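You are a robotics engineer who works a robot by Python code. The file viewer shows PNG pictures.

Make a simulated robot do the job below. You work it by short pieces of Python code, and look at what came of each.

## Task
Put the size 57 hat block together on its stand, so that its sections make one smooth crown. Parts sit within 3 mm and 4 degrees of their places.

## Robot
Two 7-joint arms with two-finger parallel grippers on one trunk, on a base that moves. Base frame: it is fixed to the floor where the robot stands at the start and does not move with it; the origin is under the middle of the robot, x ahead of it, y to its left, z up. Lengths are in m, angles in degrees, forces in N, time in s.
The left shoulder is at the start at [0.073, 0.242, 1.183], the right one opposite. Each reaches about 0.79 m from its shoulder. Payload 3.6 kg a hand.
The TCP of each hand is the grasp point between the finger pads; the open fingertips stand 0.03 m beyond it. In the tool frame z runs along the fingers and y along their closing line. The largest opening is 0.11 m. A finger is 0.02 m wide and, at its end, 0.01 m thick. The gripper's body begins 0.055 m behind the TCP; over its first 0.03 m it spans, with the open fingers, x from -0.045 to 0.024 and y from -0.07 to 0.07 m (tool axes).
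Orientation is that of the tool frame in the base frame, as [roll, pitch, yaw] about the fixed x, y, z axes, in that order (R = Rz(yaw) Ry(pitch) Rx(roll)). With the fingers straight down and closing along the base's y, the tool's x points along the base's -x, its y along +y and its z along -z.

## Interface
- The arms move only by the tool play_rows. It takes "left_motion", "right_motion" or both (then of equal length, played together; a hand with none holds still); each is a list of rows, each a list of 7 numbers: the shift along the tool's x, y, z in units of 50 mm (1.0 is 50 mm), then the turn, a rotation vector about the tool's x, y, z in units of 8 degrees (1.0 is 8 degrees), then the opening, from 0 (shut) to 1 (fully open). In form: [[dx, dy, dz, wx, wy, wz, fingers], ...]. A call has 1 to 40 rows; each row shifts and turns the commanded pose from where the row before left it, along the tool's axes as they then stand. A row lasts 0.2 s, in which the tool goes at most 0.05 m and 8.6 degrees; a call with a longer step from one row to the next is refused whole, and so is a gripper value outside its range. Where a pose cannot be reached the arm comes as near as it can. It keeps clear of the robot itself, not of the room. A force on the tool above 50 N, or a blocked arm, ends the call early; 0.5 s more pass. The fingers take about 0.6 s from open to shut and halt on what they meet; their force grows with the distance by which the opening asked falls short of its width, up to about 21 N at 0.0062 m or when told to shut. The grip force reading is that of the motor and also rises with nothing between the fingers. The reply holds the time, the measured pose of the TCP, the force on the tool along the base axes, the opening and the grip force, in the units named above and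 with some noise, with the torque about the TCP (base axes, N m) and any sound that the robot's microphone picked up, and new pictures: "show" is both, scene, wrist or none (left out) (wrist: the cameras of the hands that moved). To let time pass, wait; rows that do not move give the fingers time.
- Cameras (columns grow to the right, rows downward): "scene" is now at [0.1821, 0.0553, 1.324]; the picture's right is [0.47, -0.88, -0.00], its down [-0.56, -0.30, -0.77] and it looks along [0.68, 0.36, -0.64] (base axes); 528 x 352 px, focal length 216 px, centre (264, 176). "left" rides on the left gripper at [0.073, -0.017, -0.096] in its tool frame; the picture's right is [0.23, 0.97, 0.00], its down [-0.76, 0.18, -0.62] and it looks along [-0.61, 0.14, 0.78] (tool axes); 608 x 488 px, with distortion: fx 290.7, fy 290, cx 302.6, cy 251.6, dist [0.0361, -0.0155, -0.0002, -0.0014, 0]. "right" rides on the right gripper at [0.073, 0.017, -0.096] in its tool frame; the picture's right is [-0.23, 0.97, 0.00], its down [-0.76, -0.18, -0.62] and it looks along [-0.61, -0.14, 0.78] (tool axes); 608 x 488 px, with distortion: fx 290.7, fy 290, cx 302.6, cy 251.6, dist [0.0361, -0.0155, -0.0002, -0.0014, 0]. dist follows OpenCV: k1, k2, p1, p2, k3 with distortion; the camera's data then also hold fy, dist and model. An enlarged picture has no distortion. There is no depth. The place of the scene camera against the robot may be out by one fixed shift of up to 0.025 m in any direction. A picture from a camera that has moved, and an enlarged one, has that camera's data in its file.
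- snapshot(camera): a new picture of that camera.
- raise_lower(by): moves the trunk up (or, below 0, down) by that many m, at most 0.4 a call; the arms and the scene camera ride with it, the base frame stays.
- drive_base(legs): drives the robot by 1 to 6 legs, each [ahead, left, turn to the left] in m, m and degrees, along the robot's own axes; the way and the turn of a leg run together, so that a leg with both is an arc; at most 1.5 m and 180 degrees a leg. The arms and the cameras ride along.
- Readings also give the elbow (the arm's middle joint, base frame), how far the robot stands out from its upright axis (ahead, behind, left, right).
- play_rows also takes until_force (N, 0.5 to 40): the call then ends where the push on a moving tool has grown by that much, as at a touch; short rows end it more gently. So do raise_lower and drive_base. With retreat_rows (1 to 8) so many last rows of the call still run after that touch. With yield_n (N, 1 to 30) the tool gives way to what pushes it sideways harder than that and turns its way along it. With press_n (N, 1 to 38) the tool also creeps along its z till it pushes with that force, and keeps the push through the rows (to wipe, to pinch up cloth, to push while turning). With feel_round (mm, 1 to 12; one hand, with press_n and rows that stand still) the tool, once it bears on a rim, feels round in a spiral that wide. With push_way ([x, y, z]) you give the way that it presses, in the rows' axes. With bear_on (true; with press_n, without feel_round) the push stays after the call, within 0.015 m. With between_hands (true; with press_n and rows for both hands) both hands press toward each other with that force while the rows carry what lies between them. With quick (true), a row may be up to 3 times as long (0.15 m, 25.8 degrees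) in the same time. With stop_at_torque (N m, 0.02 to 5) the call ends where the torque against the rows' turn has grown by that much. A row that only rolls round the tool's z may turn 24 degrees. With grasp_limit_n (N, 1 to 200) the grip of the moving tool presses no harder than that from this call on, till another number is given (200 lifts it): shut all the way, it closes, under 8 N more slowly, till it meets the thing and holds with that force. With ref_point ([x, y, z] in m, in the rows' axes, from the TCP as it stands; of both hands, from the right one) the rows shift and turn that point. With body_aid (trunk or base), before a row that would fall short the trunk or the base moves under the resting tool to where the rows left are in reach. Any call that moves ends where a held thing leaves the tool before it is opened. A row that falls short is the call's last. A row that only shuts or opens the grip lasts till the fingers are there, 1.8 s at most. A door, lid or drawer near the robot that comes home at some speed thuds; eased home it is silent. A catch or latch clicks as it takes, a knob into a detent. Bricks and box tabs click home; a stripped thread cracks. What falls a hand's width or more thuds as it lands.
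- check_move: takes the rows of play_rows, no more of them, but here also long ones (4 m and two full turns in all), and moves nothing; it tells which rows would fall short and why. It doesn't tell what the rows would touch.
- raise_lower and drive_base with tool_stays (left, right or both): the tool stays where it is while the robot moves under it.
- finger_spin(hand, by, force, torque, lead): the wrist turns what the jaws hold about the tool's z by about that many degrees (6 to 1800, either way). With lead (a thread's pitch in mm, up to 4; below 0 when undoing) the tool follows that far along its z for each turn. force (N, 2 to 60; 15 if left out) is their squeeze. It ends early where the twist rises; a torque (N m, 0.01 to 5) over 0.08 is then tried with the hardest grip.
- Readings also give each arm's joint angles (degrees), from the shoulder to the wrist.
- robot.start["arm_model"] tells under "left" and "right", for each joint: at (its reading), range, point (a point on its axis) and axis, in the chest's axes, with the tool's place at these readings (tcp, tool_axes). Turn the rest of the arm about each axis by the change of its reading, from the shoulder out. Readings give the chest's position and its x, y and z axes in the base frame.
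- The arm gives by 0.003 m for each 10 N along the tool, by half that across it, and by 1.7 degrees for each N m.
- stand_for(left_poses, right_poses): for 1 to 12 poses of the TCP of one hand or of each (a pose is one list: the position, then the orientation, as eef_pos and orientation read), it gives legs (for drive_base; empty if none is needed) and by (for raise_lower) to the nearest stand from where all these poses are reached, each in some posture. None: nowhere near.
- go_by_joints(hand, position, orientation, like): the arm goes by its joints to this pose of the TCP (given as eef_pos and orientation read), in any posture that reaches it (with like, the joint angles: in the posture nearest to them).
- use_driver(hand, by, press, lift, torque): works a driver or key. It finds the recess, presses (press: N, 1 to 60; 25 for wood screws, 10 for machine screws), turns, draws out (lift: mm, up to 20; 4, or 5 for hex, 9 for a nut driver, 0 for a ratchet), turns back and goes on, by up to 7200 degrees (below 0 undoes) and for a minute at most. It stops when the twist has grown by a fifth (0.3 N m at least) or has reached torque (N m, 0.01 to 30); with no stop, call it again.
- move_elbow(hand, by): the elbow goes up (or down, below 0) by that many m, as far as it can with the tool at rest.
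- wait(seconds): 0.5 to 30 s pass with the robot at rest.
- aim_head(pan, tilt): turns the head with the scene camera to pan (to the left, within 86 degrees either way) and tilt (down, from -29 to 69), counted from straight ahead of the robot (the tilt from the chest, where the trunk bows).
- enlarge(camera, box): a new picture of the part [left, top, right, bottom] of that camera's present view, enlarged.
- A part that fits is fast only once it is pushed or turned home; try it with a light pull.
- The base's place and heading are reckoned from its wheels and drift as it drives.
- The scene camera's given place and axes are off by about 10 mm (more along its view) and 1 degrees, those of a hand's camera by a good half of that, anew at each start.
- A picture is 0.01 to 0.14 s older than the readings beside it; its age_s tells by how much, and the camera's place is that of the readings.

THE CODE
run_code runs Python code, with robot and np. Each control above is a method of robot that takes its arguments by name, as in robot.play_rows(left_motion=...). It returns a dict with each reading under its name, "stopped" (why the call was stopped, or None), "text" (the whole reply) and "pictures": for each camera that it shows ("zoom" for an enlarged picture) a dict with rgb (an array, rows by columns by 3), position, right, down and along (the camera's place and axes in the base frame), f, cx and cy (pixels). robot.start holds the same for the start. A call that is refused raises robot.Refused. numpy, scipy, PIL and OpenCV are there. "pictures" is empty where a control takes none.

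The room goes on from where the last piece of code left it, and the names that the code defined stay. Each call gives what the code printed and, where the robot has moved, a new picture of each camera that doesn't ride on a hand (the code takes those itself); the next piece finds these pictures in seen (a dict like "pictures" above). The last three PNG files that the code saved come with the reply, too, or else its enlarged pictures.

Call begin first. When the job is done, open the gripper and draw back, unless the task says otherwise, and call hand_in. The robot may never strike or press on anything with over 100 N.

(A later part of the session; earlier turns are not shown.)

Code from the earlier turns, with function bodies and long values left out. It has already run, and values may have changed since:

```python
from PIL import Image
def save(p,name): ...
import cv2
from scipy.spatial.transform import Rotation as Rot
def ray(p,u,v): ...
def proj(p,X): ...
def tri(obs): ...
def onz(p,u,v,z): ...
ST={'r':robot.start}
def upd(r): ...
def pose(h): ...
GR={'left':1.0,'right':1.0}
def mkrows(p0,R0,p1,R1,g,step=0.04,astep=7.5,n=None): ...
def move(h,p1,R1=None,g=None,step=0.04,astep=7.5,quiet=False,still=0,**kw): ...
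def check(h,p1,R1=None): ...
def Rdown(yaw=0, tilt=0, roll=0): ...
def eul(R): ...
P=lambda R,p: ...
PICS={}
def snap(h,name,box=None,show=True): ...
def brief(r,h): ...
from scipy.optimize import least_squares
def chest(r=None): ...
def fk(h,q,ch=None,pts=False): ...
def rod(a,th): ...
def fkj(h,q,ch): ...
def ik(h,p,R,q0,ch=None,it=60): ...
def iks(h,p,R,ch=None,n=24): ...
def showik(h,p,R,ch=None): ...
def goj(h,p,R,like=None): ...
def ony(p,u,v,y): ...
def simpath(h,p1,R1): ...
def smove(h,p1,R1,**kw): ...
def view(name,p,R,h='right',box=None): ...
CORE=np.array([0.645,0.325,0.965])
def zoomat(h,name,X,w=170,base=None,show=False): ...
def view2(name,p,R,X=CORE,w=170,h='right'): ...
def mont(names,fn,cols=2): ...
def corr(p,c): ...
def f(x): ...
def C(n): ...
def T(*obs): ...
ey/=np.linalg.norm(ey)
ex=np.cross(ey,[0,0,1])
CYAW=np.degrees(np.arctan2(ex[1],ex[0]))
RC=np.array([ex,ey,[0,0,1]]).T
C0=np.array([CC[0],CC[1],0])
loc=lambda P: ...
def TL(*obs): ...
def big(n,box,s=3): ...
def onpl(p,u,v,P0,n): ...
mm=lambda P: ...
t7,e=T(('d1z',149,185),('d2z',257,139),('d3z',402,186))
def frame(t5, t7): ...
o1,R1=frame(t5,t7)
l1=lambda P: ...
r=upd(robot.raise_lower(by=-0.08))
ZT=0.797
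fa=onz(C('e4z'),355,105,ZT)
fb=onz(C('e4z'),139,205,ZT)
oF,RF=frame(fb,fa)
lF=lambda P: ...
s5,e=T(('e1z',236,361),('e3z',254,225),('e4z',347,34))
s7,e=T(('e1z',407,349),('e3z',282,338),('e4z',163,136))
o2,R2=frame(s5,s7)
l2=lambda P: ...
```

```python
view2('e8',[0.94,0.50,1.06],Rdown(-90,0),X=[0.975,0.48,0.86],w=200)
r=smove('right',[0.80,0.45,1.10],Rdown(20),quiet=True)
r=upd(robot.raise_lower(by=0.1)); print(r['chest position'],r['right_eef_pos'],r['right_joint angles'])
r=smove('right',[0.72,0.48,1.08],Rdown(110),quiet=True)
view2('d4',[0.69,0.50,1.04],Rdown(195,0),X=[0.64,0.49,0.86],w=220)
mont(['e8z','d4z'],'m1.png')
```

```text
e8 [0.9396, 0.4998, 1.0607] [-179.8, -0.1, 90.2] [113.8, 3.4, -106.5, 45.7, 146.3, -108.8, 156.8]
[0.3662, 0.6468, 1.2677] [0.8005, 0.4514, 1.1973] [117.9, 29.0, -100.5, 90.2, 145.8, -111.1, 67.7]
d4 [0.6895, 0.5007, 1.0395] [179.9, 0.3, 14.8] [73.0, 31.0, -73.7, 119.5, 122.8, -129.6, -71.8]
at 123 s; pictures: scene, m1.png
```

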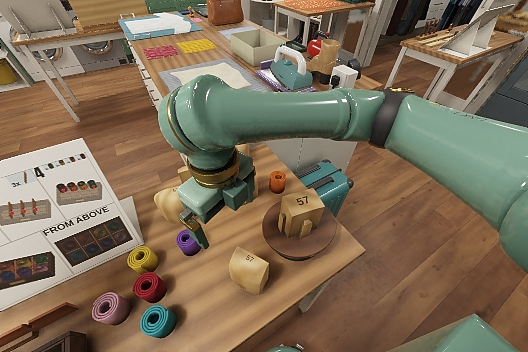

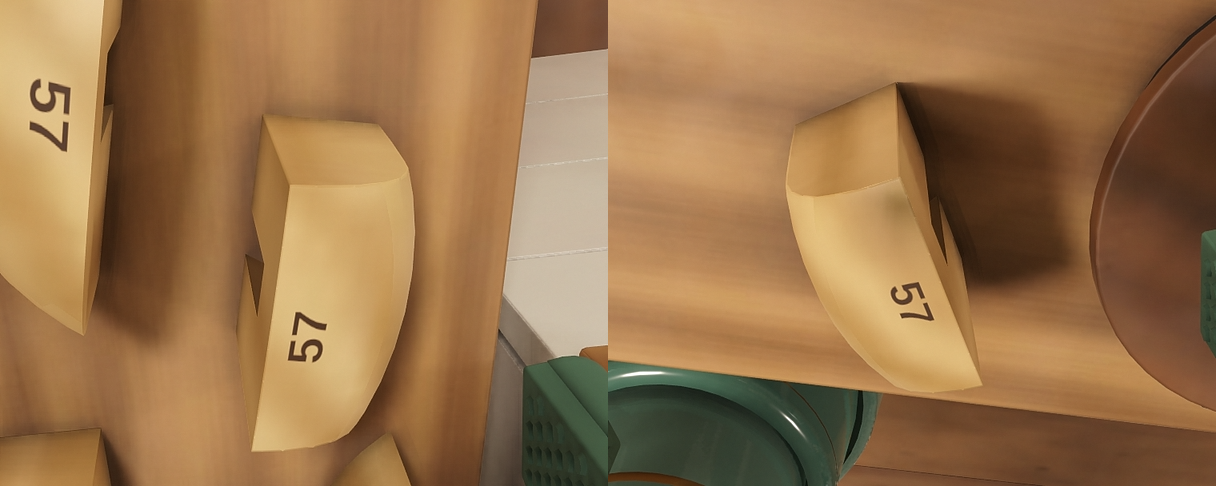

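```python
t7,e=T(('d1z',149,185),('d2z',257,139),('d3z',402,186),('d4z',374,385));print(t7,e)
t5,e=T(('d1z',378,352),('d2z',224,411),('d3z',160,258),('d4z',292,178));print(t5,e)
o1,R1=frame(t5,t7);print(o1,np.degrees(np.arctan2(R1[1,0],R1[0,0])))
for uv in[(288,83),(186,126),(179,160),(180,185),(205,196),(250,191)]: print('side1 5end',l1(onpl(C('d4z'),*uv,t5,R1[:,1])))
s5,e=T(('e1z',236,361),('e3z',254,225),('e4z',347,34),('e8z',253,451));print(s5,e)
s7,e=T(('e1z',407,349),('e3z',282,338),('e4z',163,136),('e8z',289,184));print(s7,e,np.linalg.norm(s5-s7))
o2,R2=frame(s5,s7);print(o2,np.degrees(np.arctan2(R2[1,0],R2[0,0])))
for uv in[(263,114),(378,123),(398,148),(407,170),(385,181),(340,185)]: print('side2 7end',l2(onpl(C('e8z'),*uv,s7,R2[:,1])))
```

```text
[0.6065 0.4634 0.8995] [1.2, 0.8, 0.6, 0.9]
[0.6803 0.4956 0.9004] [0.9, 0.9, 0.9, 0.8]
[0.6434 0.4795 0.    ] 113.50475348628036
side1 5end [  0.7 -40.3 799.1]
side1 5end [ 45.1 -40.3 798.4]
side1 5end [ 44.1 -40.3 839.2]
side1 5end [ 40.8 -40.3 867.1]
side1 5end [ 30.  -40.3 887.1]
side1 5end [ 14.2 -40.3 898.2]
[0.9483 0.4352 0.9035] [0.8, 0.6, 0.8, 1.0]
[0.9725 0.5109 0.9012] [1.2, 1.9, 0.6, 1.0] 0.07952692862498467
[0.9604 0.473  0.    ] -17.765437644751135
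side2 7end [ -1.2  39.7 806.1]
side2 7end [ 40.9  39.7 801.3]
side2 7end [ 40.3  39.7 842.5]
side2 7end [ 37.   39.7 873.5]
side2 7end [ 27.4  39.7 890.2]
side2 7end [ 13.2  39.7 900. ]
at 123 s; pictures: none, as the robot has not moved
```

```python
r=upd(robot.raise_lower(by=0.06)); print(r['chest position'],r['right_eef_pos'])
def yawof(R): return np.degrees(np.arctan2(R[1,0],R[0,0]))
def fine(h,p,R,n=3,tol=0.0004,quiet=True):
    # settle on a pose, using averaged readings
    for i in range(n):
        pm,Rm=mpose(h)
        dp=np.array(p)-pm;dr=Rot.from_matrix(Rm.T@R).as_rotvec()
        if np.linalg.norm(dp)<tol and np.linalg.norm(dr)<0.002: break
        row=[float(x) for x in list(Rm.T@dp/0.05)+list(np.degrees(dr)/8)+[GR[h]]]
        r=upd(robot.play_rows(**{h+'_motion':[row]+[[0,0,0,0,0,0,GR[h]]]*2}))
        if r['stopped']: brief(r,h);break
    pm,Rm=mpose(h);print('err mm',((pm-p)*1000).round(1),'deg',np.degrees(Rot.from_matrix(Rm@R.T).as_rotvec()).round(2))
def mpose(h,n=3):
    ps=[];Rs=[]
    for i in range(n):
        upd(robot.wait(seconds=0.5));p,R=pose(h);ps.append(p);Rs.append(R)
    return np.mean(ps,0),Rot.from_matrix(np.array(Rs)).mean().as_matrix()
G1=o1+R1[:,0]*0.020+[0,0,0.878];RG1=Rdown(yawof(R1))
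r=smove('right',G1+[0,0,0.085],RG1,still=2)
for i in range(6):
    r=upd(robot.wait(seconds=0.5));print(r['right_eef_pos'],r['right_orientation'],r['right_mean force'])
print(G1)
def draw(name,pts,fn=None,segs=(),col=(0,255,0),p=None):
    p=p or C(name);im=p['rgb'].copy()
    for a,b in segs:
        q=proj(p,np.linspace(a,b,12))
        cv2.polylines(im,[(q*16).round().astype(np.int32)],False,col,1,cv2.LINE_AA,4)
    for q in (proj(p,np.array(pts)) if len(pts) else []): cv2.circle(im,tuple(int(x) for x in (q*16).round()),48,(255,0,0),1,cv2.LINE_AA,4)
    if fn: Image.fromarray(im).save(fn)
    return im
snap('right','g1',show=False);zoomat('right','g1z',(t5+t7)/2-[0,0,0.03],260,PICS['g1'])
mont([draw('g1',[t5,t7]),draw('g1z',[t5,t7,t5-[0,0,0.103],t7-[0,0,0.103]])],'m1.png')
```

```text
[0.3536, 0.6483, 1.3292] [0.6878, 0.4992, 1.0985]
right t 127.7 pos [0.6368, 0.4978, 0.9647] ori [-179.7, 0.2, -66.7] F [-0.8, 0.4, 0.4] M [0.0, 0.01, 0.01] w 0.1099 gf 0.0 stop None
   >> stops so far: 1
[0.6367, 0.4978, 0.9647] [-179.7, 0.2, -66.6] [0.36, -0.11, -0.06]
[0.6367, 0.4978, 0.9648] [-179.7, 0.2, -66.6] [-0.08, 0.01, -0.08]
[0.6367, 0.4979, 0.9648] [-179.7, 0.2, -66.6] [0.32, 0.2, -0.27]
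[0.6367, 0.4979, 0.9648] [-179.7, 0.2, -66.6] [-0.19, 0.04, 0.05]
[0.6367, 0.4978, 0.9648] [-179.7, 0.2, -66.6] [-0.12, -0.1, -0.2]
[0.6367, 0.4978, 0.9648] [-179.7, 0.2, -66.6] [-0.05, -0.13, 0.4]
[0.6354 0.4978 0.878 ]
at 131 s; pictures: scene, m1.png
```

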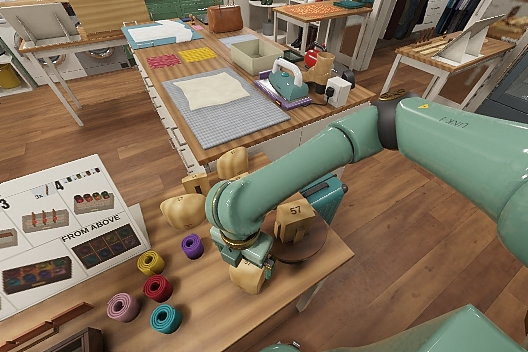

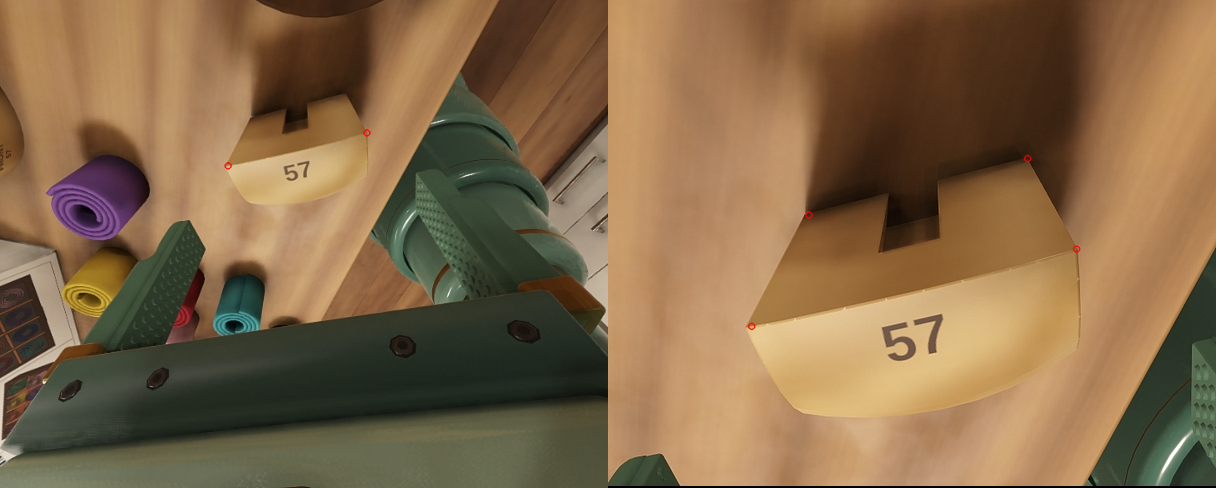

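```python
def mpose(h,n=1):
    upd(robot.wait(seconds=0.5));return pose(h)
r=move('right',G1,RG1,step=0.02,until_force=5)
fine('right',G1,RG1)
snap('right','g2',show=False)
GR['right']=0.0
r=upd(robot.play_rows(right_motion=[[0,0,0,0,0,0,0.0]]*3,grasp_limit_n=6));brief(r,'right')
r=upd(robot.play_rows(right_motion=[[0,0,0,0,0,0,0.0]]*3,grasp_limit_n=200));brief(r,'right')
r=upd(robot.wait(seconds=1));print(r['right_mean force'],r['right_width'])
snap('right','g3',show=False)
mont(['g2','g3'],'m1.png')
```

```text
right t 134.8 pos [0.6345, 0.4985, 0.8772] ori [179.7, -0.1, -66.5] F [-0.6, 0.3, -1.1] M [0.03, -0.06, 0.02] w 0.1099 gf 0.0 stop None
   >> stops so far: 1
err mm [-0.2  0.6 -0.6] deg [ 0.13 -0.05 -0.  ]
right t 141.9 pos [0.6349, 0.4983, 0.8771] ori [179.8, -0.4, -66.1] F [-0.7, -0.3, -0.7] M [-0.01, 0.04, -0.01] w 0.0799 gf 5.3 stop None
   >> stops so far: 1
right t 142.8 pos [0.6349, 0.4989, 0.8771] ori [179.9, -0.3, -66.1] F [-0.6, 0.6, 0.1] M [0.02, -0.04, 0.02] w 0.0797 gf 20.9 stop None
   >> stops so far: 1
[-0.25, 0.61, 0.21] 0.0797
at 144 s; pictures: scene, m1.png
```

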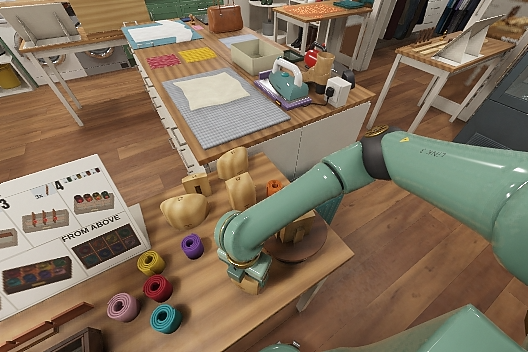

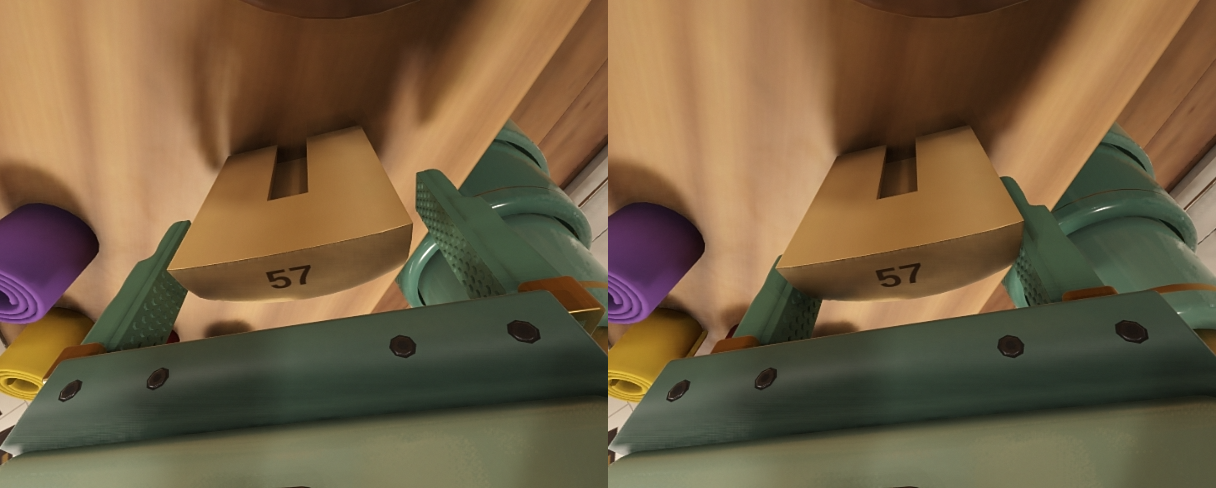

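```python
pg,Rg=pose('right')
r=move('right',pg+[0,0,0.03],step=0.01,still=2)
r=upd(robot.wait(seconds=1));print(r['right_mean force'],r['right_width'])
r=move('right',[pg[0],pg[1],1.065],step=0.03)
nA=-ex;RA=Rdown(CYAW+180)
PA=C0+nA*(0.0284+0.020)+[0,0,0.860+0.080]
r=smove('right',PA+nA*0.012+[0,0,0.125],RA,step=0.025,astep=6,still=2)
r=move('right',PA+nA*0.012+[0,0,0.085],RA,step=0.015,until_force=3)
fine('right',PA+nA*0.012+[0,0,0.085],RA);print(ST['r']['right_joint angles'],ST['r']['right_mean force'])
snap('right','h1',show=False);snap('right','h1z',[140,30,460,287],show=False)
corepts=[C0+ex*a*0.0284+ey*b*0.0405+[0,0,0.9622] for a in(-1,1) for b in(-1,1)]
mont([draw('h1',corepts)],'m1.png',1);save(PICS['h1z'],'m2.png')
```

```text
right t 145.0 pos [0.6354, 0.4998, 0.9072] ori [179.8, -0.3, -66.2] F [0.5, 0.2, -1.5] M [0.02, -0.03, -0.04] w 0.0797 gf 20.8 stop None
   >> stops so far: 1
[-0.3, 0.03, -1.51] 0.0797
right t 147.6 pos [0.6349, 0.4951, 1.0666] ori [179.7, -0.3, -66.2] F [-0.2, -0.7, -2.2] M [-0.03, 0.02, 0.01] w 0.0797 gf 20.6 stop None
   >> stops so far: 1
right t 149.9 pos [0.5948, 0.3509, 1.0622] ori [-179.8, -0.1, -19.4] F [-1.7, -0.5, -2.1] M [0.0, -0.02, 0.03] w 0.0797 gf 20.9 stop None
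   >> stops so far: 1
right t 151.8 pos [0.5929, 0.3521, 1.0267] ori [-179.7, -0.1, -19.0] F [-0.4, -0.7, -2.1] M [-0.03, -0.01, -0.01] w 0.0797 gf 20.6 stop None
   >> stops so far: 1
err mm [-0.5  0.6 -1.3] deg [ 0.22  0.03 -0.19]
[73.8, 67.5, -95.3, 135.3, 96.9, -94.9, -69.7] [0.13, -0.03, -1.74]
at 156 s; pictures: scene, m1.png, m2.png
```

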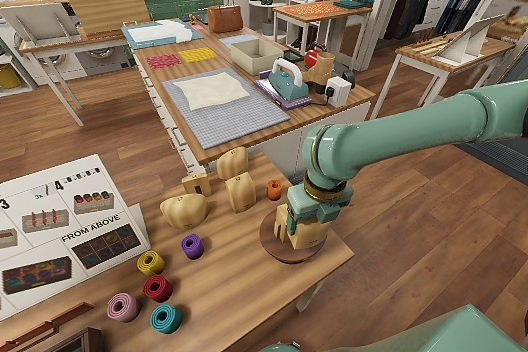

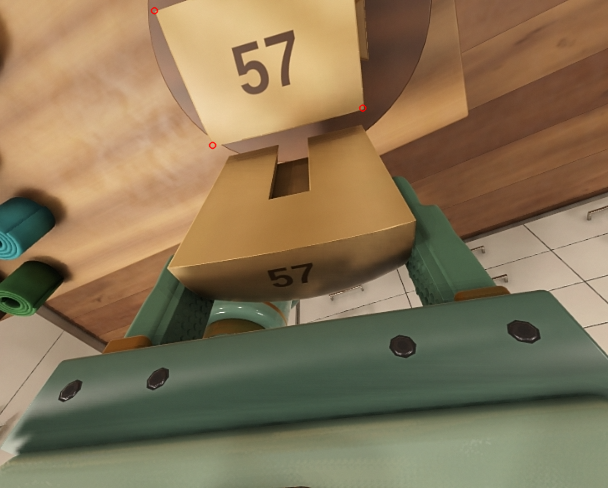

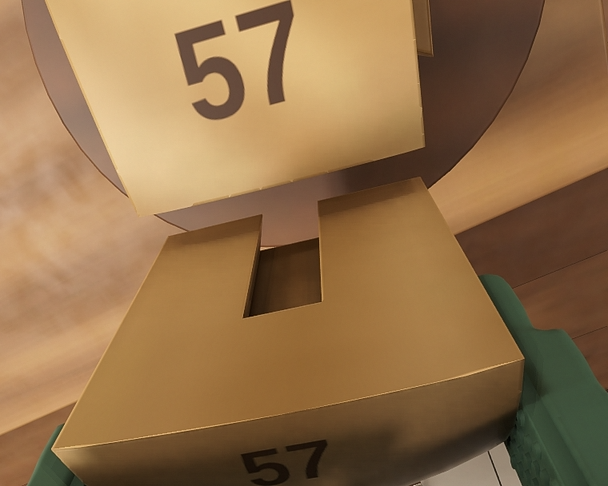

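```python
def fitpose(p,model,uv,o0,R0,w=1e-3):
    model=np.array(model,float)
    def f(x):
        R=R0@cv2.Rodrigues(x[3:6])[0]
        return np.r_[(proj(p,model@R.T+o0+x[:3])-np.array(uv)).ravel(),x*w]
    s=least_squares(f,np.zeros(6),x_scale=0.001)
    return o0+s.x[:3],R0@cv2.Rodrigues(s.x[3:6])[0],s.fun[:-6].round(1)
SM=[(0,-.0402,.1025),(0,.0402,.1025),(0,-.0402,0),(0,.0402,0),(0,-.0088,0),(0,.0088,0),(0,-.0088,.068),(0,.0088,.068)]
def secR(n): return np.array([n,np.cross([0,0,1],n),[0,0,1]]).T
pt,Rt=PICS['h1z']['tool']
o,R,res=fitpose(C('h1z'),SM,[(53,450),(524,358),(168,236),(420,177),(262,214),(318,201),(243,318),(323,301)],pt-nA*0.02-[0,0,0.08],secR(nA))
print(res,mm(o),np.degrees(Rot.from_matrix(secR(nA).T@R).as_rotvec()),'in tool',Rt.T@(o-pt)*1000)
print(mm(onz(C('h1z'),138,214,0.9622)),mm(onz(C('h1z'),425,147,0.9622)))
```

```text
[ 0.3 -1.   0.7  0.8  0.2  1.1 -0.3 -1.   0.5  0.2 -0.5 -0.1 -0.4  0.1 -0.9 -0.1] [-41.   -0.9 946.6] [-0.2991 -0.4069  0.0333] in tool [20.1456  1.4763 77.0282]
[-28.1  39.9 962.2] [-29.2 -41.3 962.2]
at 156 s; pictures: none, as the robot has not moved
```

```python
def rel(h,d,n=None,step=0.003,still=2,rv=None,quiet=False,**kw):
    p0,R0=pose(h);d=np.array(d,float)
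    R1=R0 if rv is None else Rot.from_rotvec(np.radians(rv)).as_matrix()@R0
    rows=mkrows(p0,R0,p0+d,R1,GR[h],step,2,n)+[[0,0,0,0,0,0,GR[h]]]*still
    r=upd(robot.play_rows(**{h+'_motion':rows},**kw))
    if not quiet: state(h,r)
    return r
def state(h,r):
    p,R=pose(h);F=np.array(r.get(h+'_mean force',r[h+'_contact_force']))
    print('loc',mm(p),'ori',r[h+'_orientation'],'Floc',(F@RC).round(1),'M',(np.array(r[h+'_moment'])@RC).round(2),'w',r[h+'_width'],'gf',r[h+'_finger_force'],'|',r['stopped'])
    known=('time','left_','right_','trunk travel','robot x','stands out','chest ','head pan','left joints allow','right joints allow','stops so far')
    for l in r['text'].split('\n'):
        if not l.startswith(known): print('   >>',l)
state('right',ST['r'])
r=rel('right',-nA*0.009,step=0.002,until_force=2.5)
r=rel('right',-nA*0.0025,step=0.001,until_force=2)
r=upd(robot.wait(seconds=0.5));state('right',r)
snap('right','h2z',[140,30,460,287])
```

```text
loc [ -61.     0.4 1023.7] ori [-179.8, 0.1, -19.4] Floc [ 0.1  0.  -1.7] M [ 0.03 -0.01  0.01] w 0.0797 gf 21.0 | None
loc [ -52.4   -0.3 1024.1] ori [-179.8, 0.1, -19.4] Floc [ 0.3 -0.1 -1.8] M [ 0.01 -0.01  0.02] w 0.0797 gf 21.0 | None
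loc [ -49.8   -0.2 1024.1] ori [-179.8, 0.1, -19.4] Floc [ 0.2 -0.3 -1.9] M [-0.03 -0.   -0.02] w 0.0797 gf 20.5 | None
loc [ -49.7   -0.1 1024.2] ori [-179.8, 0.1, -19.4] Floc [-0.1 -0.  -1.7] M [-0.01  0.03  0.02] w 0.0797 gf 21.0 | None
at 159 s; pictures: scene, h2z.png
```

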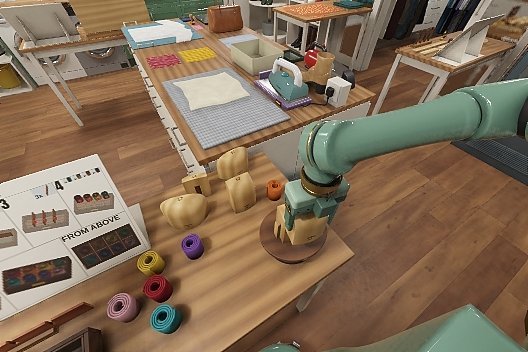

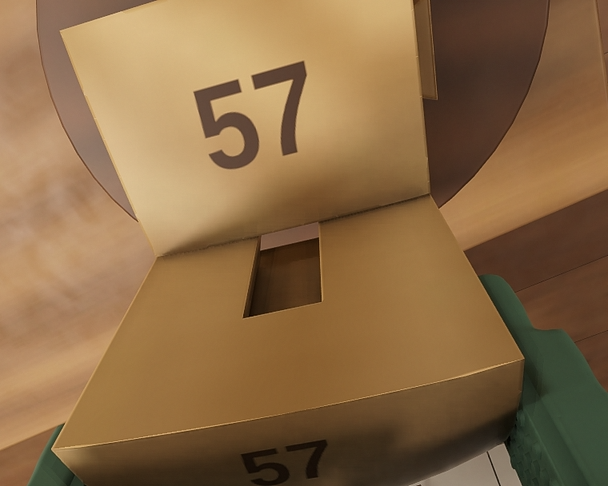

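```python
r=rel('right',-nA*0.0005+[0,0,-0.008],step=0.002,until_force=3)
r=rel('right',[0,0,-0.018],step=0.002,until_force=3)
if not r['stopped']:
    r=rel('right',[0,0,-0.015],step=0.002,until_force=3)
snap('right','h3')
```

```text
loc [ -49.5   -0.5 1015.5] ori [-180.0, -0.3, -19.2] Floc [-1.7 -0.6 -1.1] M [0.03 0.06 0.06] w 0.0797 gf 20.8 | None
loc [-49.8  -1.7 998.8] ori [-179.9, -0.3, -19.3] Floc [-0.4 -0.1 -1.5] M [ 0.03 -0.04  0.03] w 0.0797 gf 20.8 | None
loc [-48.6  -0.3 993.9] ori [179.8, -0.1, -19.2] Floc [-0.9  0.7 -2.6] M [ 0.07 -0.01  0.08] w 0.0797 gf 20.4 | stopped in row 5 (right hand): the force on the tool changed by as much as was asked; the commanded pose now lies on the row's line, as far along as the tool got
   >> stopped in row 5 (right hand): the force on the tool changed by as much as was asked; the commanded pose now lies on the row's line, as far along as the tool got
at 165 s; pictures: scene, h3.png
```

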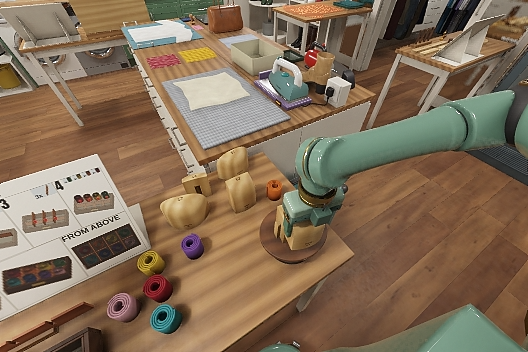

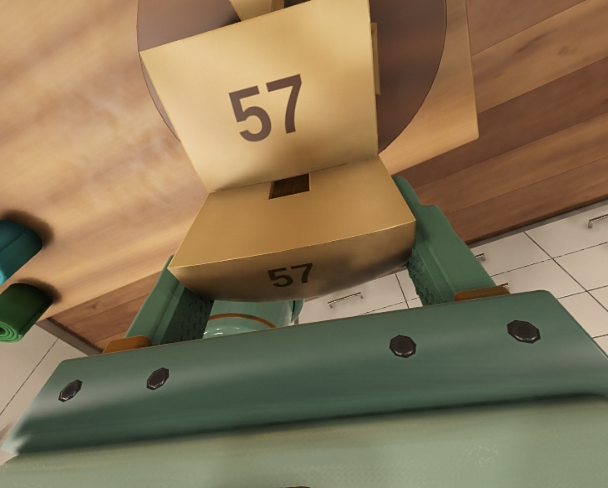

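```python
r=rel('right',[0,0,-0.025],step=0.003,until_force=6)
if not r['stopped']:
    r=rel('right',[0,0,-0.022],step=0.003,until_force=6)
if not r['stopped']:
    r=rel('right',[0,0,-0.011],step=0.001,until_force=4)
r=upd(robot.wait(seconds=0.5));state('right',r)
snap('right','h4')
```

```text
loc [-48.8  -0.8 969. ] ori [179.9, -0.2, -19.2] Floc [-0.9  1.5 -0.8] M [ 0.14 -0.04  0.07] w 0.0797 gf 20.6 | None
loc [-49.9  -1.  946.5] ori [179.8, -0.3, -19.1] Floc [-3.2  0.5 -0.4] M [ 0.1  -0.09  0.09] w 0.0797 gf 21.0 | None
loc [-50.4  -1.1 945.4] ori [179.7, -0.2, -19.1] Floc [-2.9 -1.2 -2.3] M [ 0.05 -0.06  0.1 ] w 0.0797 gf 20.9 | stopped in row 4 (right hand): the force on the tool changed by as much as was asked; the commanded pose now lies on the row's line, as far along as the tool got
   >> stopped in row 4 (right hand): the force on the tool changed by as much as was asked; the commanded pose now lies on the row's line, as far along as the tool got
loc [-50.4  -1.1 945.5] ori [179.7, -0.2, -19.1] Floc [-1.8  0.6 -3.1] M [ 0.11 -0.05  0.13] w 0.0797 gf 21.1 | None
at 171 s; pictures: scene, h4.png
```

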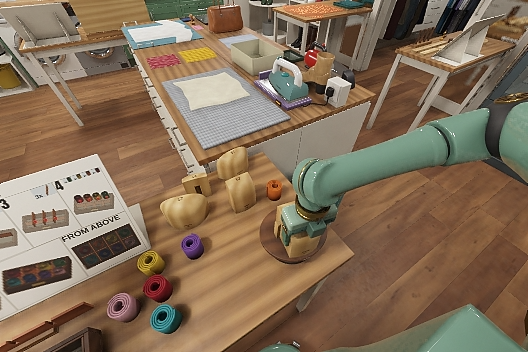

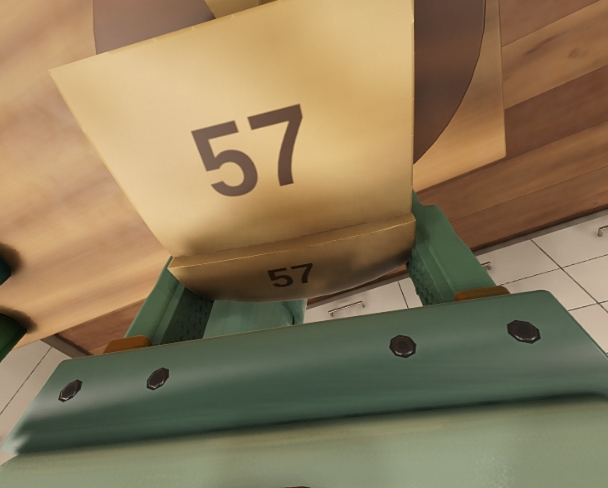

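```python
r=rel('right',[0,0,-0.007],step=0.001,until_force=8)
r=upd(robot.wait(seconds=0.5));state('right',r)
snap('right','h5')
```

```text
loc [-49.8  -1.1 938.7] ori [179.8, -0.2, -19.2] Floc [-1.  -0.8  1. ] M [ 0.09 -0.    0.05] w 0.0797 gf 20.8 | None
loc [-49.8  -1.1 938.7] ori [179.8, -0.2, -19.2] Floc [-1.1 -0.5  1.5] M [ 0.11 -0.02  0.05] w 0.0797 gf 20.7 | None
at 174 s; pictures: scene, h5.png
```

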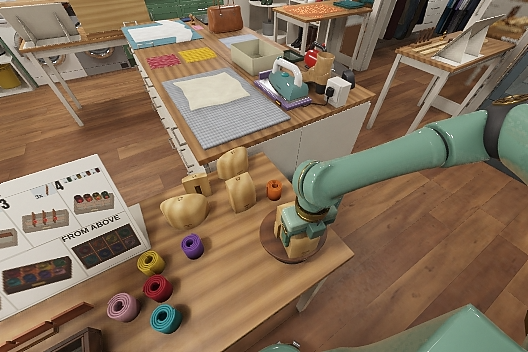

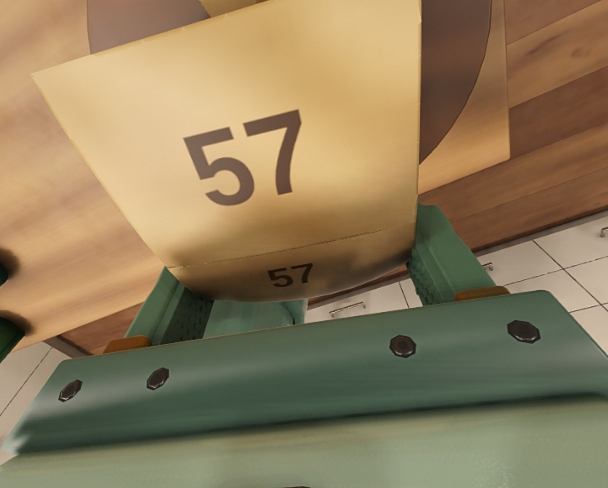

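```python
GR['right']=0.95
r=rel('right',[0,0,0],n=1,still=3)
r=rel('right',[0,0,0.09],step=0.015,until_force=5)
r=move('right',[0.68,0.34,1.11],Rdown(100),g=1.0,still=2)
view2('i1',[0.68,0.32,1.09],Rdown(-19),X=CORE,w=260)
mont([draw('i1z',corepts),'i1'],'m1.png')
```

```text
loc [-48.7   0.  938.8] ori [179.8, -0.2, -19.2] Floc [-0.1 -0.3  0.2] M [0.03 0.02 0.02] w 0.1043 gf 0.0 | None
loc [ -49.1   -0.2 1028.6] ori [179.8, -0.2, -19.2] Floc [-0.5  0.   0.3] M [-0.01 -0.03 -0.02] w 0.1043 gf 0.0 | None
right t 181.6 pos [0.6796, 0.339, 1.1082] ori [179.8, 0.0, -80.2] F [0.3, -0.6, 0.5] M [0.02, -0.05, 0.02] w 0.1097 gf 0.0 stop None
   >> stops so far: 1
i1 [0.6816, 0.3195, 1.0899] [179.9, -0.1, 161.4] [99.3, 61.7, -106.5, 119.1, 115.8, -94.3, 96.1]
at 186 s; pictures: scene, m1.png
```

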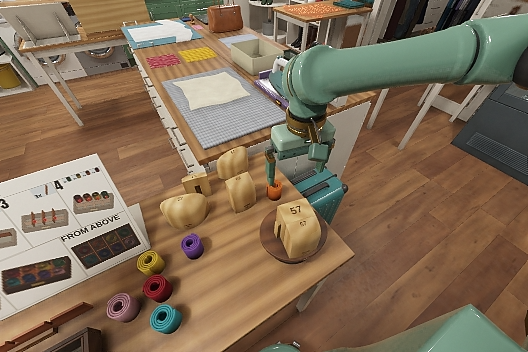

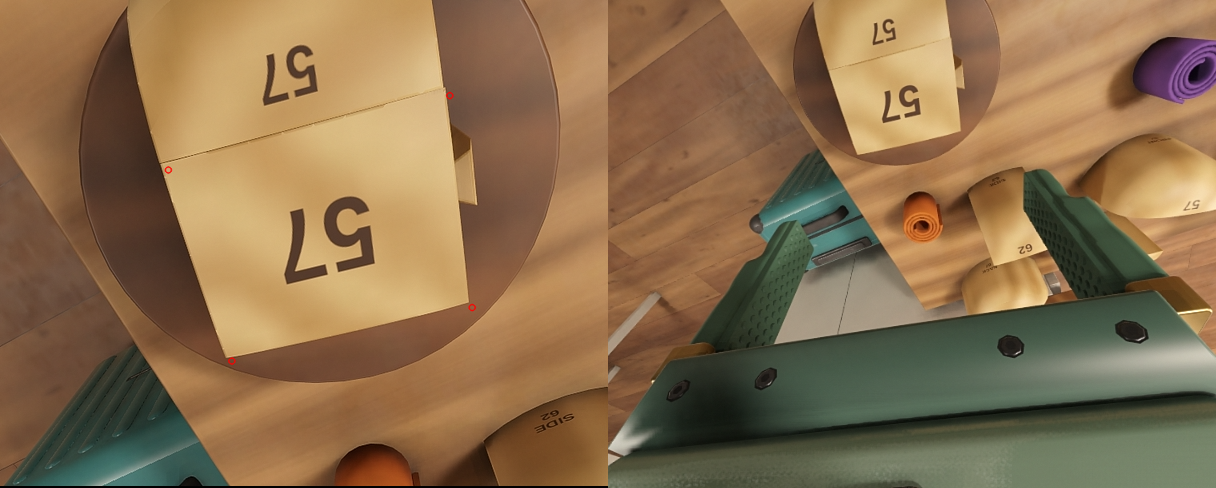

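```python
r=move('right',[0.68,0.30,1.15],Rdown(-19),quiet=True)
r=upd(robot.drive_base(legs=[[0,0,20]],until_force=10)); print(r['robot x, y, heading'],r['stopped'],r['stands out'],r['right_eef_pos'],r['chest position'])
r=upd(robot.aim_head(pan=-45,tilt=50))
r=upd(robot.raise_lower(by=0.04)); print(r['chest position'])
view2('j1',[0.70,0.32,1.10],Rdown(-19),X=CORE,w=230)
view2('j2',[0.67,0.34,1.10],Rdown(70),X=CORE,w=230)
view2('j3',[0.65,0.33,1.10],Rdown(160),X=CORE,w=230)
mont([draw(n,corepts) for n in('j1z','j2z','j3z') if n in PICS],'m1.png')
```

```text
[0.3384, 0.6529, 11.6] None [0.449, 0.317, 0.583, 0.583] [0.7775, 0.4368, 1.151] [0.3532, 0.6554, 1.3273]
[0.3478, 0.655, 1.3671]
j1 [0.6976, 0.3191, 1.1025] [179.7, 0.2, 161.2] [87.3, 92.0, -101.2, 130.0, 107.1, -92.5, 97.3]
j2 [0.6721, 0.3395, 1.0981] [179.8, -0.1, -110.3] [81.3, 91.5, -97.5, 136.1, 104.6, -92.5, 15.7]
j3 [0.6491, 0.3318, 1.0989] [179.8, 0.0, -19.8] [77.3, 96.7, -93.9, 140.4, 103.8, -92.1, -75.7]
at 202 s; pictures: scene, m1.png
```

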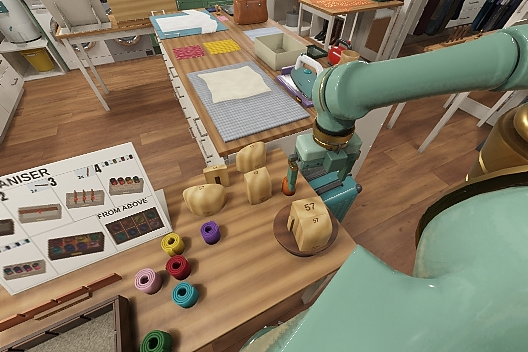

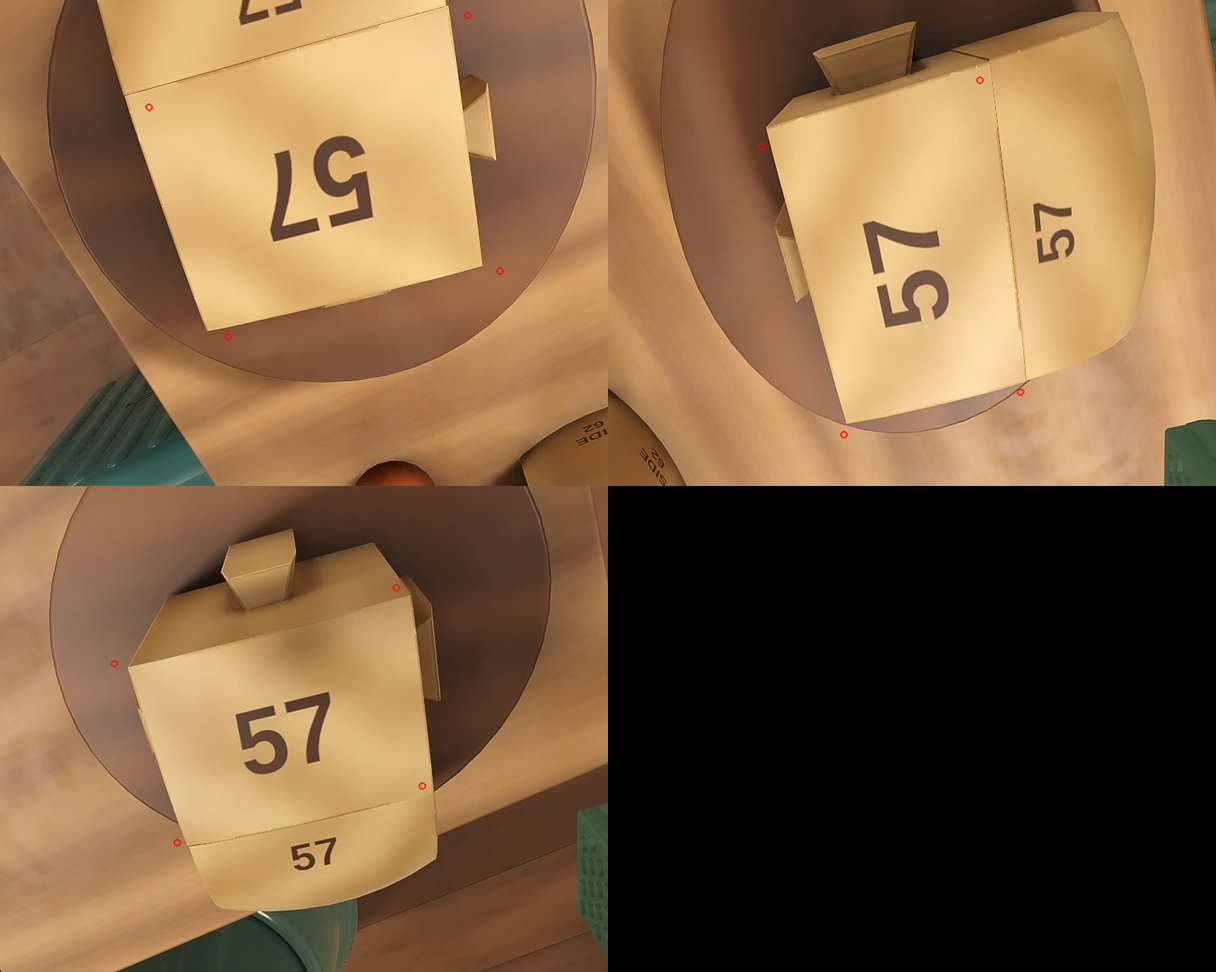

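```python
OB2={'j1z':[(482,265),(208,331),(128,94),(446,6)],'j2z':[(240,423),(159,127),(381,60),(418,380)],'j3z':[(129,181),(411,107),(434,309),(189,360)]}
def fitcore(OBx):
    global C0,RC,ex,ey,CYAW,corepts,ZC
    def pts(x):
        R=Rot.from_euler('z',x[3]).as_matrix()
        return np.array([[.0284,.0405,0],[.0284,-.0405,0],[-.0284,-.0405,0],[-.0284,.0405,0]])@R.T+x[:3]
    f=lambda x:np.concatenate([(proj(C(n),pts(x))-np.array(OBx[n])).ravel() for n in OBx])
    s=least_squares(f,np.r_[C0[:2],0.962,np.radians(CYAW)],x_scale=0.001);print(s.x[:3],np.degrees(s.x[3]),s.fun.reshape(-1,8).round(1))
    C0=np.r_[s.x[:2],0];ZC=s.x[2];CYAW=np.degrees(s.x[3]);RC=Rot.from_euler('z',s.x[3]).as_matrix();ex,ey=RC[:,0],RC[:,1];corepts=pts(s.x)
fitcore(OB2)
r=smove('right',[0.76,0.40,1.22],Rdown(-18),quiet=True)
r=smove('right',[0.84,0.44,1.25],Rdown(-18),quiet=True)
print(ST['r']['right_eef_pos'],ST['r']['right_joint angles'])
```

```text
[0.6467 0.3278 0.963 ] -19.64596492829716 [[ 2.3  0.8  2.6 -0.7  1.2  2.6  4.5  0.5]
 [-0.8 -1.4 -0.1 -2.3  0.6 -1.7  0.7 -0.7]
 [ 0.9  1.9  1.9  2.8  1.  -2.4  0.4  1.1]]
[0.8405, 0.4409, 1.2523] [98.2, 57.0, -84.6, 100.6, 138.2, -123.6, 117.0]
at 209 s; pictures: scene
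```

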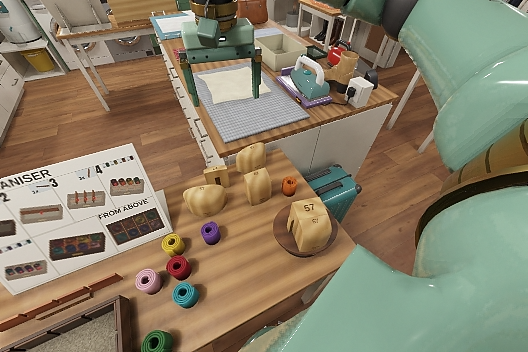

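```python
r=upd(robot.raise_lower(by=-0.14)); brief(r,'right');print(r['chest position'])
sh=np.array([-0.0038,-0.0028,0])
G2=o2+sh+R2[:,0]*0.020+[0,0,0.879];RG2=Rdown(yawof(R2))
view2('k1',G2+[0,0,0.16],RG2,X=o2+[0,0,0.86],w=220)
view2('k2',G2+[0,0,0.09],RG2,X=o2+[0,0,0.86],w=260)
mont(['k1z','k2z','k2'],'m1.png')
```

```text
right t 211.0 pos [0.8394, 0.4391, 1.1101] ori [179.6, -0.1, 162.0] F [0.2, -0.3, 0.3] M [-0.02, 0.01, 0.02] w 0.1097 gf 0.2 stop None
   >> stops so far: 1
[0.3754, 0.6606, 1.2268]
k1 [0.9761, 0.4661, 1.0393] [-179.9, 0.1, 162.5] [97.5, 39.8, -90.8, 67.3, 126.0, -109.7, 92.2]
k2 [0.9736, 0.466, 0.9699] [-179.9, 0.1, 162.5] [89.7, 39.5, -90.2, 66.6, 118.0, -100.9, 87.8]
at 215 s; pictures: scene, m1.png
```

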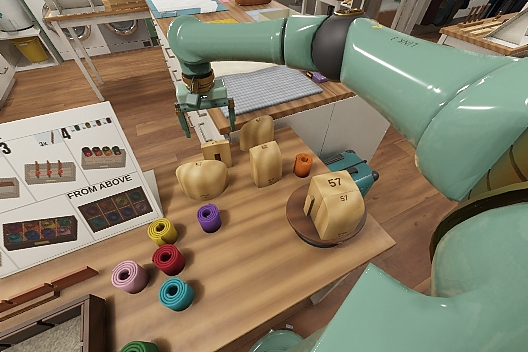

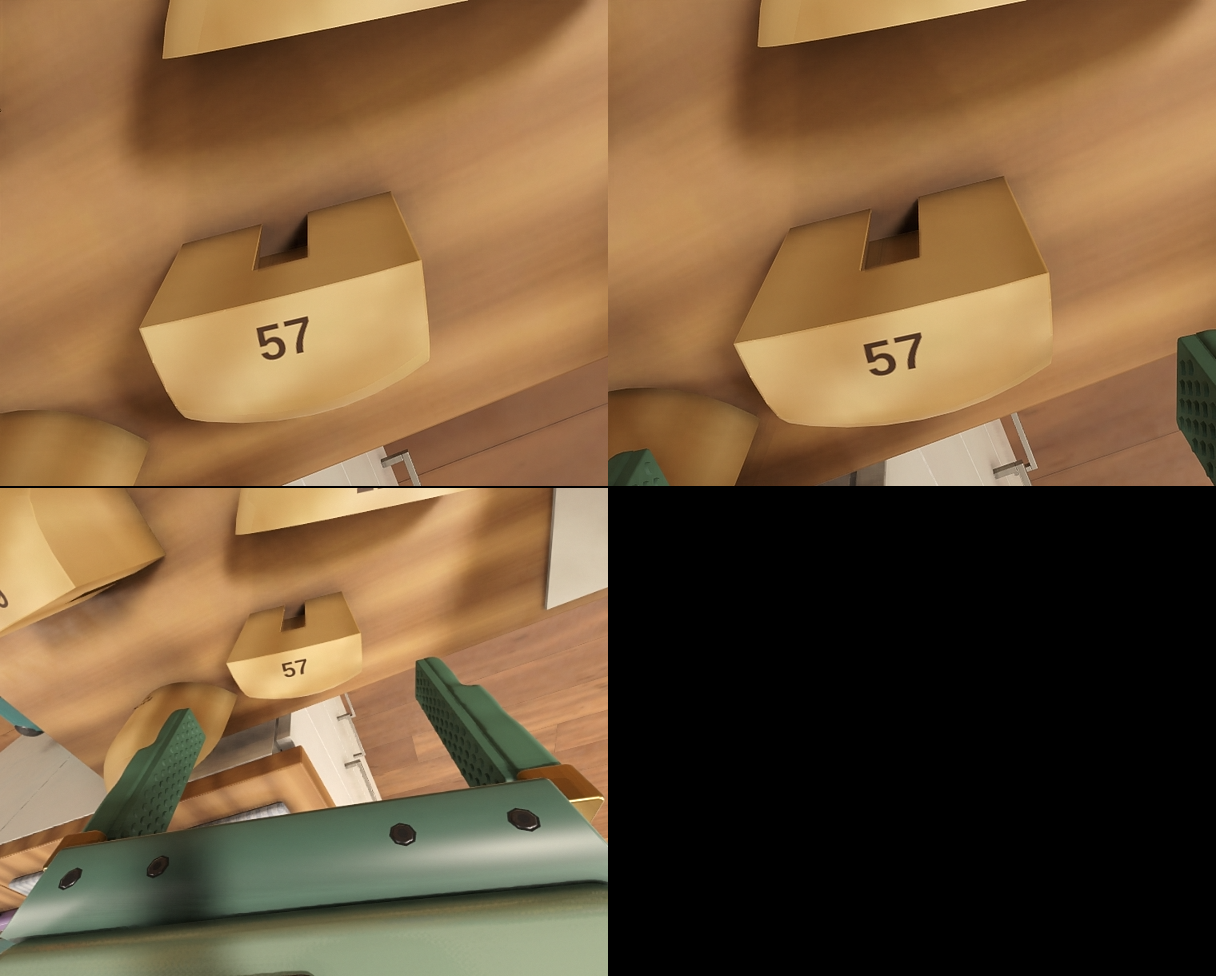

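```python
for n,uv in(('k1z',[(139,328),(422,260),(183,243),(390,191),(261,224),(308,214),(253,270),(307,257)]),('k2z',[(126,343),(440,272),(183,228),(396,176),(263,209),(311,196),(253,271),(311,257)])):
    o,R,res=fitpose(C(n),SM,uv,o2+[0,0,ZT],R2);print(o,yawof(R),np.degrees(Rot.from_matrix(R2.T@R).as_rotvec()),res)
o2=np.r_[o[:2],0];R2=secR(np.array([np.cos(np.radians(yawof(R))),np.sin(np.radians(yawof(R))),0]));z2=o[2]
print('back corner',l2(onz(C('k2z'),150,417,ZT)),'front corner',l2(onz(C('k2z'),150,46,ZT)),'62 corner',l2(onz(C('k2'),164,67,ZT)))
```

```text
[0.9585 0.4655 0.7995] -18.031280081935147 [-0.2447 -0.2105 -0.2663] [ 0.2 -0.3 -0.4  0.2 -0.7  1.   0.4  0.6  0.8 -0.  -0.6 -1.5 -0.4  0.3  0.8 -0.2]
[0.9586 0.4672 0.7999] -17.707720891068593 [-0.0509 -0.1129  0.0577] [ 0.2  0.1 -0.1  0.4 -0.4  0.5  0.2 -0.3  0.7 -0.6 -0.5  0.9 -0.7 -0.5  0.5 -0.5]
back corner [ 74.5 -82.3 797. ] front corner [-55.6 -32.4 797. ] 62 corner [-55.2 -92.  797. ]
at 215 s; pictures: none, as the robot has not moved
```

```python
G2=o2+R2[:,0]*0.020+[0,0,z2+0.078];RG2=Rdown(yawof(R2))
r=move('right',G2+[0,0,0.06],RG2,g=0.93,step=0.015,still=1,quiet=True)
r=move('right',G2,RG2,step=0.02,until_force=5)
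fine('right',G2,RG2)
def grip(h='right',soft=6):
    GR[h]=0.0
    r=upd(robot.play_rows(**{h+'_motion':[[0,0,0,0,0,0,0.0]]*3},grasp_limit_n=soft));state(h,r)
    r=upd(robot.play_rows(**{h+'_motion':[[0,0,0,0,0,0,0.0]]*3},grasp_limit_n=200));state(h,r)
grip()
r=rel('right',[0,0,0.03],step=0.01)
snap('right','k3')
```

```text
right t 218.6 pos [0.9794, 0.4605, 0.8782] ori [-179.8, 0.0, 162.0] F [0.2, 0.2, -0.5] M [0.0, 0.01, 0.0] w 0.1023 gf 0.1 stop None
   >> stops so far: 1
err mm [ 0.5 -0.6  0.2] deg [-0.19  0.06 -0.19]
loc [266.5 237.7 878.3] ori [180.0, -0.1, 162.0] Floc [0.  0.  0.1] M [-0.02 -0.03  0.04] w 0.0799 gf 6.7 | None
loc [267.8 238.4 877.4] ori [-179.9, -0.1, 162.0] Floc [ 0.1 -0.1 -0. ] M [-0.02 -0.04 -0.01] w 0.0798 gf 21.0 | None
loc [266.8 236.7 908.2] ori [-179.9, -0.1, 162.0] Floc [-0.  -0.  -1.9] M [ 0.   -0.01  0.04] w 0.0798 gf 20.9 | None
at 228 s; pictures: scene, k3.png
```

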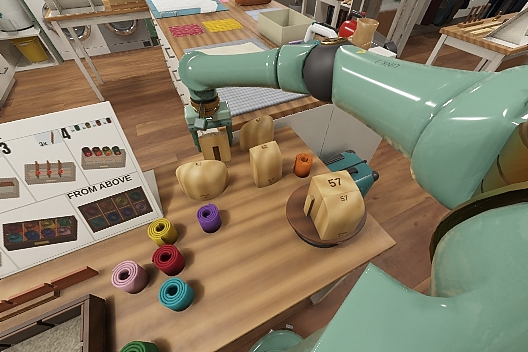

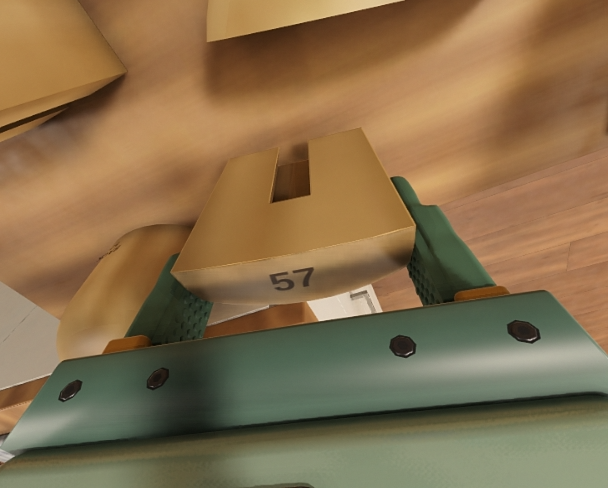

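```python
pg,Rg=pose('right')
r=move('right',[pg[0],pg[1],1.05],step=0.03,quiet=True)
nB=ex.copy();RB=Rdown(CYAW)
PB=C0+nB*(0.0284+0.020)+[0,0,0.860+0.080]
r=smove('right',[0.80,0.33,1.05],RB,step=0.03,quiet=True)
r=upd(robot.raise_lower(by=0.14)); brief(r,'right');print(r['chest position'])
r=smove('right',PB+nB*0.012+[0,0,0.125],RB,step=0.025,astep=6,still=2)
r=move('right',PB+nB*0.012+[0,0,0.086],RB,step=0.015,until_force=3)
fine('right',PB+nB*0.012+[0,0,0.086],RB);print(ST['r']['right_joint angles'],ST['r']['right_mean force'])
snap('right','h1z',[140,30,460,287])
```

```text
right t 234.0 pos [0.8002, 0.3294, 1.1905] ori [179.7, -0.1, 160.6] F [0.8, -0.2, -1.5] M [-0.02, 0.0, -0.01] w 0.0798 gf 20.7 stop None
   >> stops so far: 1
[0.3471, 0.6533, 1.3687]
right t 236.0 pos [0.702, 0.3088, 1.0645] ori [179.9, -0.1, 160.1] F [-0.1, -0.4, -1.5] M [-0.02, 0.0, 0.0] w 0.0798 gf 20.7 stop None
   >> stops so far: 1
right t 237.8 pos [0.7054, 0.3054, 1.026] ori [180.0, 0.3, 160.1] F [0.2, -0.2, -2.4] M [0.0, 0.0, 0.0] w 0.0798 gf 20.7 stop None
   >> stops so far: 1
err mm [-1.1  0.1  0.3] deg [ 0.03 -0.22 -0.05]
[53.4, 87.3, -81.6, 122.2, 93.1, -77.6, 92.2] [0.14, 0.2, -2.03]
at 242 s; pictures: scene, h1z.png
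```

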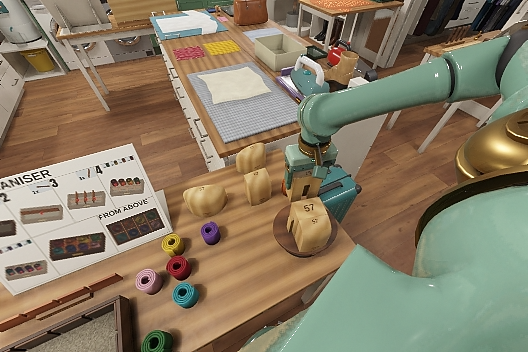

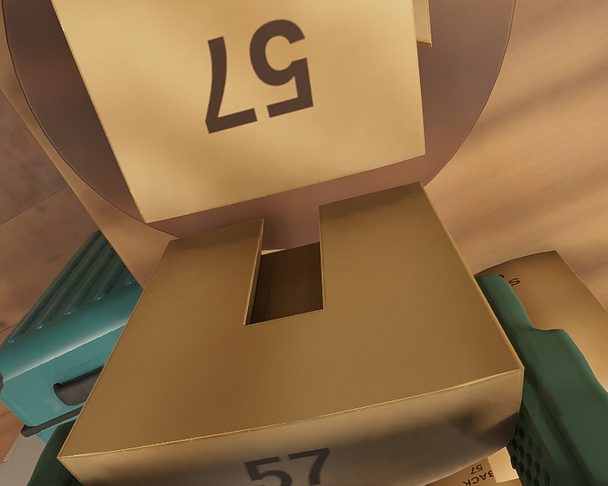

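```python
pt,Rt=PICS['h1z']['tool']
o,R,res=fitpose(C('h1z'),SM,[(57,457),(524,368),(170,241),(420,182),(264,218),(319,206),(245,325),(324,309)],pt-nB*0.02-[0,0,0.08],secR(nB))
print(res,mm(o),np.degrees(Rot.from_matrix(secR(nB).T@R).as_rotvec()),'in tool',Rt.T@(o-pt)*1000)
a,b=onz(C('h1z'),145,222,ZC),onz(C('h1z'),425,153,ZC);print(mm(a),mm(b))
```

```text
[ 0.4 -0.6  0.4  0.8 -0.1  0.6  0.4 -0.7 -0.1  1.  -0.4 -0.2 -0.5 -0.  -0.5 -0.9] [ 39.6   0.5 951. ] [ 0.0659 -0.5729  0.2075] in tool [19.916   0.5607 75.2632]
[ 28.7 -40.6 963. ] [ 28.5  41.1 963. ]
at 242 s; pictures: none, as the robot has not moved
```

```python
state('right',ST['r'])
r=rel('right',-nB*0.008,step=0.002,until_force=3)
r=rel('right',-nB*0.0022,step=0.001,until_force=2.5)
r=rel('right',[0,0,-0.012],step=0.002,until_force=3.5)
if not r['stopped']: r=rel('right',[0,0,-0.02],step=0.002,until_force=3.5)
snap('right','h3')
```

```text
loc [  59.3   -0.2 1026.3] ori [179.9, 0.2, 160.3] Floc [ 0.1  0.2 -2. ] M [-0.03  0.02 -0.01] w 0.0798 gf 20.7 | None
loc [  51.5    0.3 1026.5] ori [179.8, -0.2, 160.7] Floc [-0.3  0.3 -1.6] M [-0.02 -0.01  0.  ] w 0.0798 gf 21.0 | None
loc [  49.9   -0.5 1028.2] ori [179.8, -0.1, 160.7] Floc [-0.4 -0.1 -1.8] M [-0.    0.01  0.  ] w 0.0798 gf 20.7 | None
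loc [  50.1    0.1 1015.5] ori [179.8, -0.2, 160.7] Floc [ 0.6  0.2 -2.1] M [ 0.01 -0.01  0.01] w 0.0798 gf 21.3 | None
loc [ 50.6   0.8 995. ] ori [179.8, -0.2, 160.7] Floc [-0.2  0.3 -2. ] M [0.   0.   0.01] w 0.0798 gf 21.4 | None
at 250 s; pictures: scene, h3.png
```

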